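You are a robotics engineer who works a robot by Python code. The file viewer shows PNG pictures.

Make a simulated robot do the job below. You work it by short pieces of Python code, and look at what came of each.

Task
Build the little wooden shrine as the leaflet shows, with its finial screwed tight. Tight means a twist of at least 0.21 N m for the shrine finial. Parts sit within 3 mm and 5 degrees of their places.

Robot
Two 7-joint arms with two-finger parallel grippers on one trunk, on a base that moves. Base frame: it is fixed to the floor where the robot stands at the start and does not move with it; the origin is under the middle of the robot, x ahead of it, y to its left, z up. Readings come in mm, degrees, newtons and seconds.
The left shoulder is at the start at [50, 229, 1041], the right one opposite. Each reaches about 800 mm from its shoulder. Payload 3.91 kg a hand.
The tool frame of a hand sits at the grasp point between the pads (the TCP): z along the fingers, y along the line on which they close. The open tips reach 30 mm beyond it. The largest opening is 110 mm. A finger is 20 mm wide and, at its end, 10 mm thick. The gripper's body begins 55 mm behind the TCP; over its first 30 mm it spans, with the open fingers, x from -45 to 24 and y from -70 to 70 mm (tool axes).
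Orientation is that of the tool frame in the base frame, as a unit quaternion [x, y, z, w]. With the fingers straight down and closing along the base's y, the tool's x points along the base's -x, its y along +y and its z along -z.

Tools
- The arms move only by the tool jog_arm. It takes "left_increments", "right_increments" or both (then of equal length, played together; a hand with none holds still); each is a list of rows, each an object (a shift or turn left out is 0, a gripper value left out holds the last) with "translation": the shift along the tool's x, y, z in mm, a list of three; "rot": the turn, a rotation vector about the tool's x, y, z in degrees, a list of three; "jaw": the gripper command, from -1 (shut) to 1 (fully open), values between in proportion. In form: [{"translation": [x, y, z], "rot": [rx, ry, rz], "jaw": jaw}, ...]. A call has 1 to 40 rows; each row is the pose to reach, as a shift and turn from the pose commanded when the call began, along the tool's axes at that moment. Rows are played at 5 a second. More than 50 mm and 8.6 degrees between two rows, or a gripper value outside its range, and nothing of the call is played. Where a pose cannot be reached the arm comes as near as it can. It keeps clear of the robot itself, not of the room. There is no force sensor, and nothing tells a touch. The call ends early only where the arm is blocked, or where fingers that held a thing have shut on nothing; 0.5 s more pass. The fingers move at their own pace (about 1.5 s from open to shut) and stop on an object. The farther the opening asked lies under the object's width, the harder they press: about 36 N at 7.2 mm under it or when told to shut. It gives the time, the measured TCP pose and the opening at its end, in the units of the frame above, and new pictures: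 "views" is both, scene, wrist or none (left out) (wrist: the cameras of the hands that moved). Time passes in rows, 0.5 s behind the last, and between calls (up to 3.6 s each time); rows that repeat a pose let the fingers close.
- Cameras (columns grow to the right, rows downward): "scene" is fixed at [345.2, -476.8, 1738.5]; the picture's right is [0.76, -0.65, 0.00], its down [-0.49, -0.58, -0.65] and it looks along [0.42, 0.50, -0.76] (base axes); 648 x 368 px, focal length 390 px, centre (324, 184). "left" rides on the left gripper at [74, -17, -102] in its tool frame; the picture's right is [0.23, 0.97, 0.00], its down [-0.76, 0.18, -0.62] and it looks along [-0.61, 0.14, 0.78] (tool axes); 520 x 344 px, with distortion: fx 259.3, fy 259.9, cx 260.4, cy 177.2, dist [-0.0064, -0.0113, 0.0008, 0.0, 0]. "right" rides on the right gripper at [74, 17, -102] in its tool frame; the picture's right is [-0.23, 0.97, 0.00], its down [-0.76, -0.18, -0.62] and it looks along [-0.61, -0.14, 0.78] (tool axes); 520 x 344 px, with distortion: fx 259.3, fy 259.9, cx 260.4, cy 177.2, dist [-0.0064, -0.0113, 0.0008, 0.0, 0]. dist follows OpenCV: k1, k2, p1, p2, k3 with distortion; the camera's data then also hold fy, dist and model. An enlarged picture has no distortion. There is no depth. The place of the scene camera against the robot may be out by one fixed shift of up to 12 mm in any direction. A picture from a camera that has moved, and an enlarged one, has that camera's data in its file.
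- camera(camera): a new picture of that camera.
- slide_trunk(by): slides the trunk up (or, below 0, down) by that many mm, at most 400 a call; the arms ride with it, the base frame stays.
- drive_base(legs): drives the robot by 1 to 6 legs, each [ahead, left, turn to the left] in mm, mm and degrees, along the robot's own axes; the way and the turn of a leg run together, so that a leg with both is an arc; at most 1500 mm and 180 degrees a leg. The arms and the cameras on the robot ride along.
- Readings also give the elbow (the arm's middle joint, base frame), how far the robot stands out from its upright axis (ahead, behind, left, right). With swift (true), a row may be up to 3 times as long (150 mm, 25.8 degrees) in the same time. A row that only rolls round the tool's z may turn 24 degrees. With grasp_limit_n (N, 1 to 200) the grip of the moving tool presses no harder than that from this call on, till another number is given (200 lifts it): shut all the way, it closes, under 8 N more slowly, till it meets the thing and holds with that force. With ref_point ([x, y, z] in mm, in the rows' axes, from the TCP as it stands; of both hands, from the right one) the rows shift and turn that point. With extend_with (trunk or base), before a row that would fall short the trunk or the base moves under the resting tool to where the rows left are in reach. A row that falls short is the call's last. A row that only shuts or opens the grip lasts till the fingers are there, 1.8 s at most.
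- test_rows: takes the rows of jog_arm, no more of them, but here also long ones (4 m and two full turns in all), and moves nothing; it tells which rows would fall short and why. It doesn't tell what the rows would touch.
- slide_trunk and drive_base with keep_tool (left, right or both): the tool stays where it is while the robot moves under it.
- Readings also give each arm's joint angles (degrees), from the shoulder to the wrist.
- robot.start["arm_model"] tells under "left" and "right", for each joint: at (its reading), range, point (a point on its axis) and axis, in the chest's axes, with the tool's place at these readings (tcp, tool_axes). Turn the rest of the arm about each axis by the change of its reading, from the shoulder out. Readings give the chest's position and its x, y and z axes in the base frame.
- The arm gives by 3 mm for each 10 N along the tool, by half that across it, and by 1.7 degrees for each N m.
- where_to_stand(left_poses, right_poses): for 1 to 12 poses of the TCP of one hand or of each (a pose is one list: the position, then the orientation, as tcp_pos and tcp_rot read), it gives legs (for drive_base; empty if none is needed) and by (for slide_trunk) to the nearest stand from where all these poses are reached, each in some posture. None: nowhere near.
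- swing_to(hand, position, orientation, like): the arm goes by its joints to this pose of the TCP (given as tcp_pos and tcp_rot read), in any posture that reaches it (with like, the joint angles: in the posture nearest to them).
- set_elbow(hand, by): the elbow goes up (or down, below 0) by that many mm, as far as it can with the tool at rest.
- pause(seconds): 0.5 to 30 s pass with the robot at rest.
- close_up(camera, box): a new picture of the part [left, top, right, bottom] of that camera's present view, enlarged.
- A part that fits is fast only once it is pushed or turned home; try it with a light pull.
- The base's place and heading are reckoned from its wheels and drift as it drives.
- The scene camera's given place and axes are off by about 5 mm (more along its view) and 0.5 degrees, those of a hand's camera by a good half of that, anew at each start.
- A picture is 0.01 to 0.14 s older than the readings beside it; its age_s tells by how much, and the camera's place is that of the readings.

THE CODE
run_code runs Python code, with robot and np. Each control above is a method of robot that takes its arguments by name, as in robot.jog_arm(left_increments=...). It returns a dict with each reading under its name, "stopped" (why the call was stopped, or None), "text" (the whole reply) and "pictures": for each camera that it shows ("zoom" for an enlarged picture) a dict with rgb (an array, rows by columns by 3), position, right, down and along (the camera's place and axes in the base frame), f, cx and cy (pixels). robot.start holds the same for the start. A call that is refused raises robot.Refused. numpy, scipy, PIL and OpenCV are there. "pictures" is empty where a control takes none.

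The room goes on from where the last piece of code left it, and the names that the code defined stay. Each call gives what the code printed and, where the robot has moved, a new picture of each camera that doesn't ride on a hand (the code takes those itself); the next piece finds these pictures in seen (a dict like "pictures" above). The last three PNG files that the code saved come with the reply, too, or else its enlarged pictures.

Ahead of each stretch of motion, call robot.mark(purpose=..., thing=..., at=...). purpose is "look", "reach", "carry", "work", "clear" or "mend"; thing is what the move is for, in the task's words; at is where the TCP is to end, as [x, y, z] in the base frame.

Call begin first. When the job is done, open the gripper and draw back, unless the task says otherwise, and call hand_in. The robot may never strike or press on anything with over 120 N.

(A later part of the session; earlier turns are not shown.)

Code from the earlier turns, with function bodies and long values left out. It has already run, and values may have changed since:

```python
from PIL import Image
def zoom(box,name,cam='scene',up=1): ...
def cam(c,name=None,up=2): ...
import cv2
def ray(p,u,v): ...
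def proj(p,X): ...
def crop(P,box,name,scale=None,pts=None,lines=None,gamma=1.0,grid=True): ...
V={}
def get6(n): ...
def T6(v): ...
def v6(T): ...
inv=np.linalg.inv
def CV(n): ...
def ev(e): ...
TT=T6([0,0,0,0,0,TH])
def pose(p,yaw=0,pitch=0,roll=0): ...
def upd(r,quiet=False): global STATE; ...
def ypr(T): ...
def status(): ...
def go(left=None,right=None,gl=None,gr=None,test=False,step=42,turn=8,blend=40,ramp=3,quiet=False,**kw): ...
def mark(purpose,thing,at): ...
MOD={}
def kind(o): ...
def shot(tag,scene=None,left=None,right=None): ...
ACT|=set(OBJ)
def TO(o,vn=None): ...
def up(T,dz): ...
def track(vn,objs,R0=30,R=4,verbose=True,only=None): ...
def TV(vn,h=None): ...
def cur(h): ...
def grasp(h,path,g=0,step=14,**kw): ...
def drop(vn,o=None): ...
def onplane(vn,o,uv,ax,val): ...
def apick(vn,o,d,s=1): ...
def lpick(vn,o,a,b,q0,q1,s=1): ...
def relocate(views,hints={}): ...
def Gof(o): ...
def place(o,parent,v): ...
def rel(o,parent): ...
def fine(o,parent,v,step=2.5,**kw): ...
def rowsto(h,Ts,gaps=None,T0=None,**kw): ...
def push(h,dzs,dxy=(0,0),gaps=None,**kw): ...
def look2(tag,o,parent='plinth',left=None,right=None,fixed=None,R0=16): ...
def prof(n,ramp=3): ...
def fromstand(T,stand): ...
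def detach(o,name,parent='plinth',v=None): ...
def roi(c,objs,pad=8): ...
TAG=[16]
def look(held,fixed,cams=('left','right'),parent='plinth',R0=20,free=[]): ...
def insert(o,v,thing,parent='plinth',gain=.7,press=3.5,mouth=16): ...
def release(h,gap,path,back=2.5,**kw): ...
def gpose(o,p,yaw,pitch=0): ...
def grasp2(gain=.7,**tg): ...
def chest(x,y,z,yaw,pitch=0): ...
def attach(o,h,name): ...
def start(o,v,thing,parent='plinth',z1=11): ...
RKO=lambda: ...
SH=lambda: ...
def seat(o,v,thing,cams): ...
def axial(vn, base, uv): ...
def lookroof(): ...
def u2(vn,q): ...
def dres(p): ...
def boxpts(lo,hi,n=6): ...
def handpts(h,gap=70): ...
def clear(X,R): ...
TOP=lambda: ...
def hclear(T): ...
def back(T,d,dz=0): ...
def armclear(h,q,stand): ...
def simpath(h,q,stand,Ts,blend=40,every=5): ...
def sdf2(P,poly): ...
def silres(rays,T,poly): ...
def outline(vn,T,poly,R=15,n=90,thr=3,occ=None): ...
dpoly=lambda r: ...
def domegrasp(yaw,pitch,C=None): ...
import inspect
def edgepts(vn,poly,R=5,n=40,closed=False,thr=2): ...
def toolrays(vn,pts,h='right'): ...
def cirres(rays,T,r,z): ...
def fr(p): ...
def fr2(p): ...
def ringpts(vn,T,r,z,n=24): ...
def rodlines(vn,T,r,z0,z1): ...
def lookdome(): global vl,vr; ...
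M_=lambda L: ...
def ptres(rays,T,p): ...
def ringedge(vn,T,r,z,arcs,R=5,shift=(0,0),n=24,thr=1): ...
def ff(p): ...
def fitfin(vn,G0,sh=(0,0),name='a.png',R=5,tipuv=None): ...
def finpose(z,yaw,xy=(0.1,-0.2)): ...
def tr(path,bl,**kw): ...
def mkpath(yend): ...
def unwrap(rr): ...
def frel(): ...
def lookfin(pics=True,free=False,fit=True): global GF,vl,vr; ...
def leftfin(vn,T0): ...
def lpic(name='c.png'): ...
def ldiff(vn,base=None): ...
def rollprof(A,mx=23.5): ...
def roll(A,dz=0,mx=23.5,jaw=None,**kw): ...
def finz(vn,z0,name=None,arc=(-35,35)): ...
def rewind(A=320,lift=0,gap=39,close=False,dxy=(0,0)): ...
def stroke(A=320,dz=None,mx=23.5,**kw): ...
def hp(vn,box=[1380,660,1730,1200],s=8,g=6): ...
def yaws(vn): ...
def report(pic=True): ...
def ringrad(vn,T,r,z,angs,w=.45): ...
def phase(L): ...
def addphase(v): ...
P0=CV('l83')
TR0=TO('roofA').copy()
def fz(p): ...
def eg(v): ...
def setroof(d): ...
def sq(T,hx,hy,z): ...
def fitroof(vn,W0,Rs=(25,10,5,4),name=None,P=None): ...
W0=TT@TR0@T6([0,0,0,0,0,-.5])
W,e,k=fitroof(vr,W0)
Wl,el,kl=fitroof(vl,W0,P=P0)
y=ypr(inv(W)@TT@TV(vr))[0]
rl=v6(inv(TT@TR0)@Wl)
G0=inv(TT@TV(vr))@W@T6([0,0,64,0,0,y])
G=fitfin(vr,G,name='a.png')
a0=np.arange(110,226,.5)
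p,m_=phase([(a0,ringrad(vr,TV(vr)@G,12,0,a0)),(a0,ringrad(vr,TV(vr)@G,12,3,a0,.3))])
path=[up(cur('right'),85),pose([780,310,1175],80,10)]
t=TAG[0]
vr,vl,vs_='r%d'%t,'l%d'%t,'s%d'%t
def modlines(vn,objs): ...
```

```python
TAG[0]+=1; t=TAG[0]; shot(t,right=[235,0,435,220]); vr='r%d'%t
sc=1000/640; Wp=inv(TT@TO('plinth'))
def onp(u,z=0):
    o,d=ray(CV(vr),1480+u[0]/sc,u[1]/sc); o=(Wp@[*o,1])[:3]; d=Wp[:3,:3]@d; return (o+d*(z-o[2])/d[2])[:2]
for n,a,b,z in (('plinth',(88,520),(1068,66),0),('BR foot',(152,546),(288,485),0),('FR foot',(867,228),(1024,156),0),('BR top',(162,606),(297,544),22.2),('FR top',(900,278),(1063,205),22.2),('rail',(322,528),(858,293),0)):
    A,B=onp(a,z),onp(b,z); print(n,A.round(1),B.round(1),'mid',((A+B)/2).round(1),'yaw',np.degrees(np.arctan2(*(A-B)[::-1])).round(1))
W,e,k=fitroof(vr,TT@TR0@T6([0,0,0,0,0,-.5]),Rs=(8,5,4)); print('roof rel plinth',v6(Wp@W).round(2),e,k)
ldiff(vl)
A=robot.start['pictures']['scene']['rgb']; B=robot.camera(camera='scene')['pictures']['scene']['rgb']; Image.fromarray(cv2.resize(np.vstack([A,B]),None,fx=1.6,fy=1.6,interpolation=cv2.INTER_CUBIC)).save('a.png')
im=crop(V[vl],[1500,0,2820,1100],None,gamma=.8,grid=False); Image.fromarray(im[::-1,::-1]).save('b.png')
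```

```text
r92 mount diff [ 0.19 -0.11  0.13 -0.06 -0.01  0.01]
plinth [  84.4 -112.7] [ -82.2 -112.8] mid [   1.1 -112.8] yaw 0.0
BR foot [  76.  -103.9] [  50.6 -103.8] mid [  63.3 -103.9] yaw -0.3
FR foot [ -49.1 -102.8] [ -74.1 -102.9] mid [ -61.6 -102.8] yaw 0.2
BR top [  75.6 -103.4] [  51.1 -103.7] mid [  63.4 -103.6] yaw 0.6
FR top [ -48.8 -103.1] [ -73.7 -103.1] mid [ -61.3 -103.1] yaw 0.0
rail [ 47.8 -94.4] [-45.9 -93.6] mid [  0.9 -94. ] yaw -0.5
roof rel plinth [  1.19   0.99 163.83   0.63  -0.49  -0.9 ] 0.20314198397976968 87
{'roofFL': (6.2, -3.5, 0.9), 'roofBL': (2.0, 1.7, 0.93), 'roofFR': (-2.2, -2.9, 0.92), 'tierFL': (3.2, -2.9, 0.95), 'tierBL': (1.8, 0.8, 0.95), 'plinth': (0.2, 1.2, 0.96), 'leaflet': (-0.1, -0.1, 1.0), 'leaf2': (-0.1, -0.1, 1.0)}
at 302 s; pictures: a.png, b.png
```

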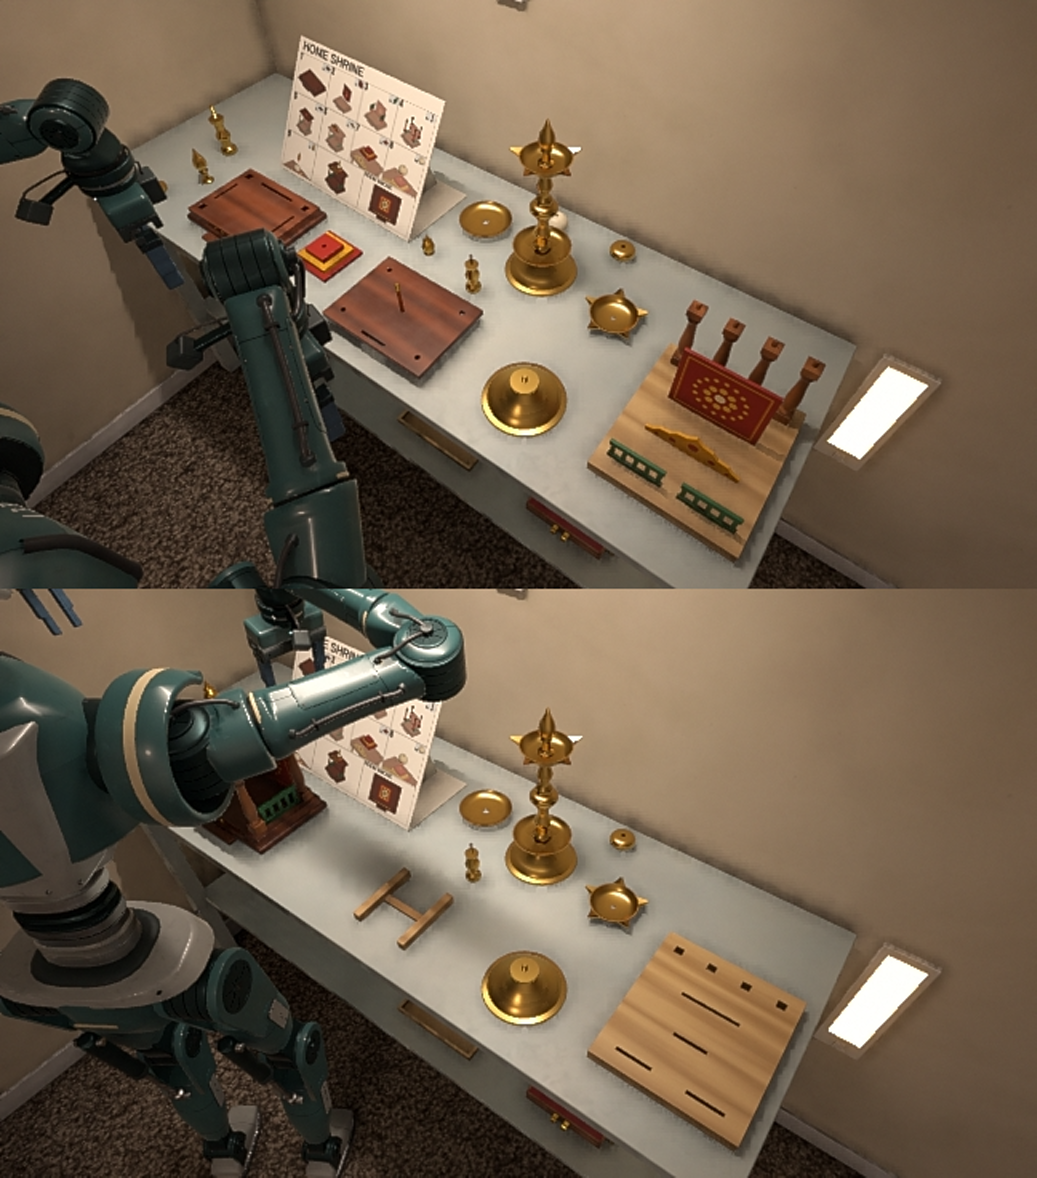

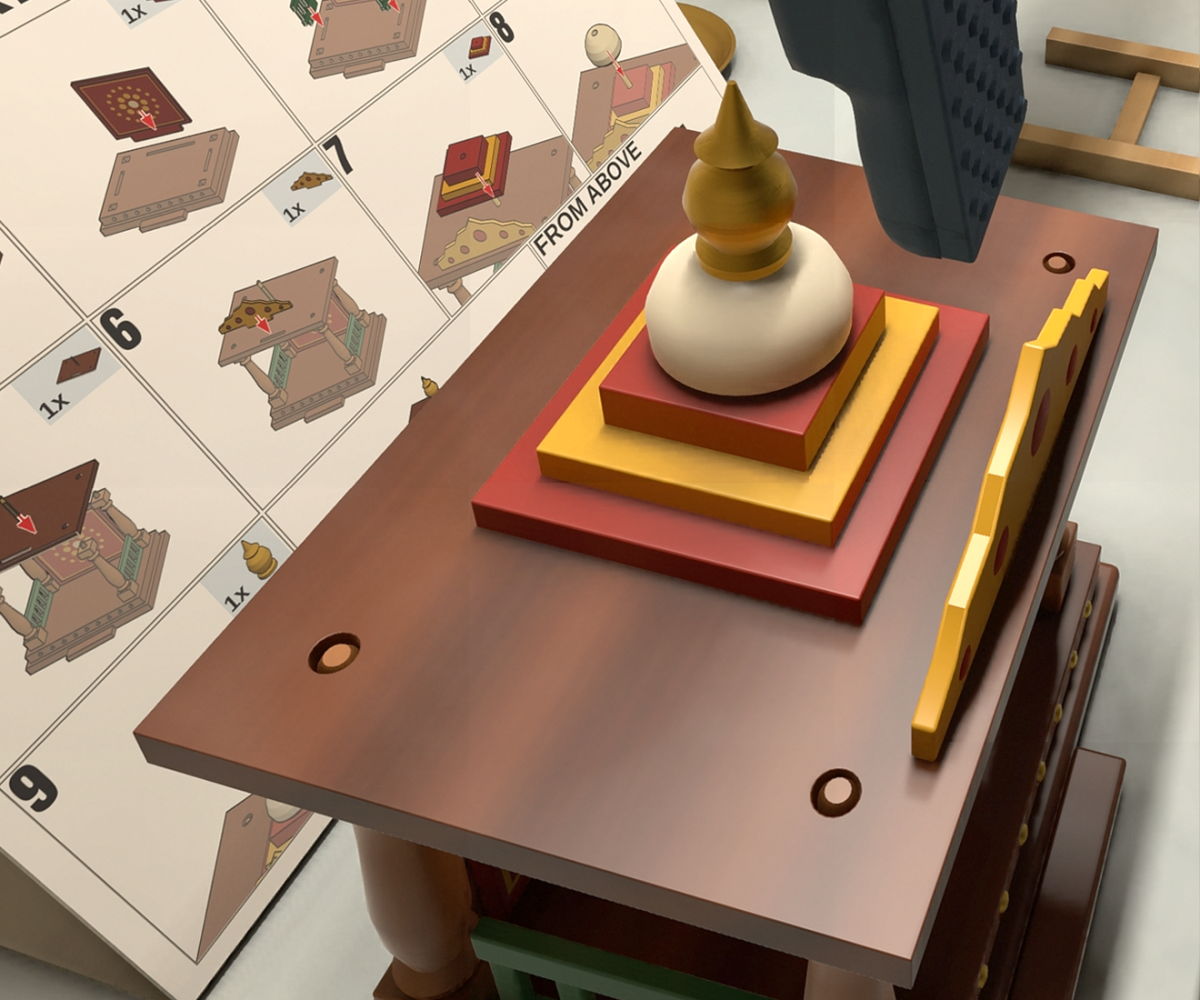

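```python
def eg2(v):
    A=cv2.GaussianBlur(np.log(V[v]['rgb'][0:560,1560:2560].astype(np.float32)+15),(0,0),1.2); g=np.hypot(cv2.Sobel(A,-1,1,0),cv2.Sobel(A,-1,0,1)).max(2); return np.clip(g*500,0,255).astype(np.uint8)
Image.fromarray(cv2.resize(np.dstack([eg2('l76'),eg2(vl),eg2(vl)]),None,fx=1.5,fy=1.5,interpolation=cv2.INTER_CUBIC)).save('a.png')
Wl,_,_=fitroof(vl,TT@TR0@T6([0,0,0,0,0,-.5]),P=P0); Wb,_,_=fitroof('l83',TT@TR0,P=P0); print('roof change',v6(inv(Wb)@Wl).round(2)); status()
```

```text
roof change [ 0.45  0.33 -0.91  0.47 -0.29 -0.37]
left [ 605.13  664.68 1241.98] ypr [-89.91  20.29  -0.2 ] gap 24.1 q [94.5, 40.5, -70.3, 90.5, 114.1, -105.4, -65.7]
right [ 779.54  310.69 1177.46] ypr [79.73  9.98  0.13] gap 80.4 q [103.3, 64.0, -88.1, 121.1, 100.3, -89.0, 12.2]
t 301.7 base [320.1  281.73  33.88] chest z 1277.5 out [538.0, 295.0, 487.0, 561.0]
at 302 s; pictures: a.png
```

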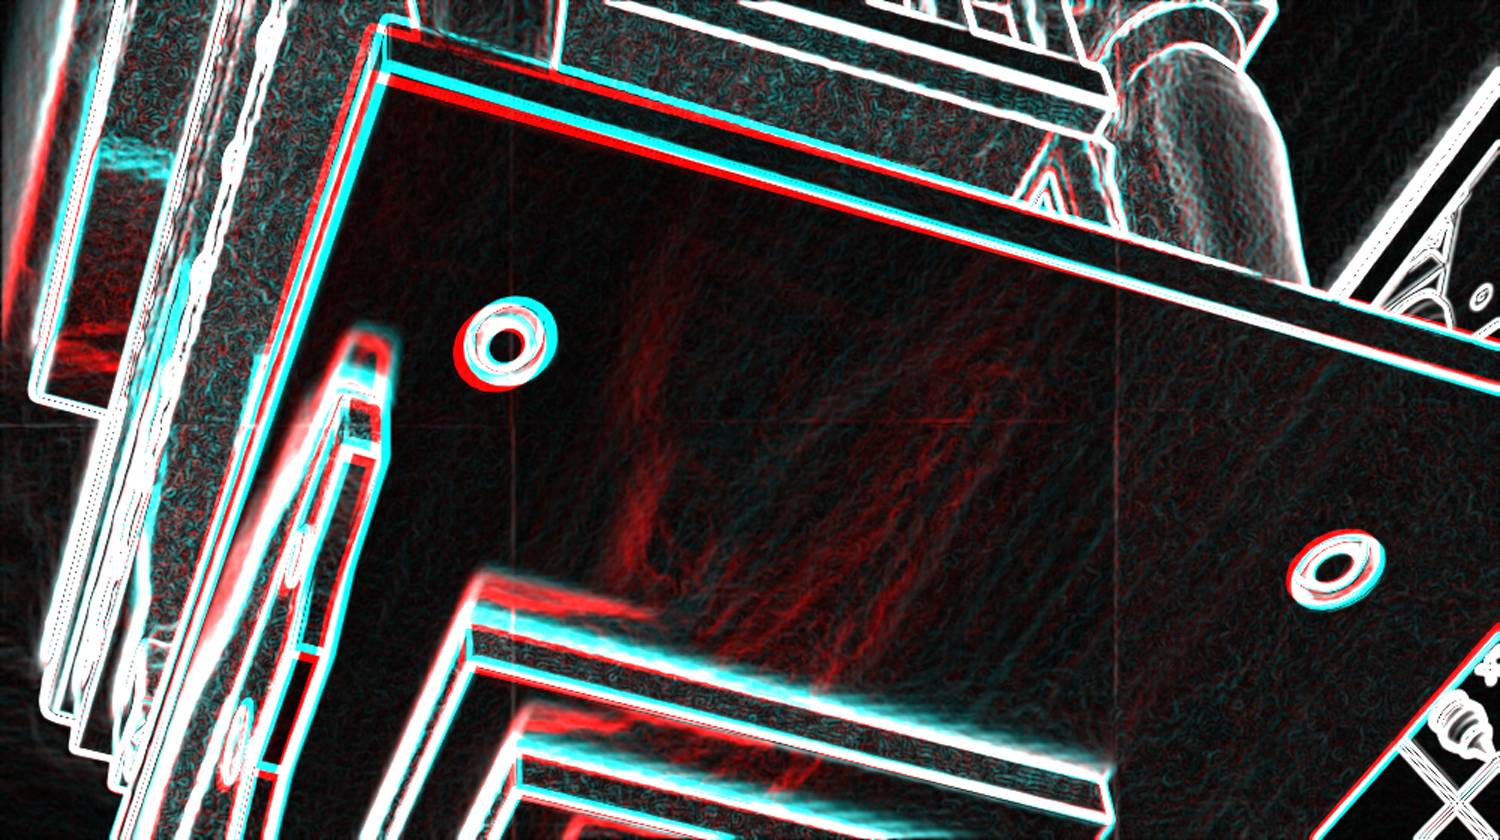

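Request:
hand_in()

```text
Handed in.
```

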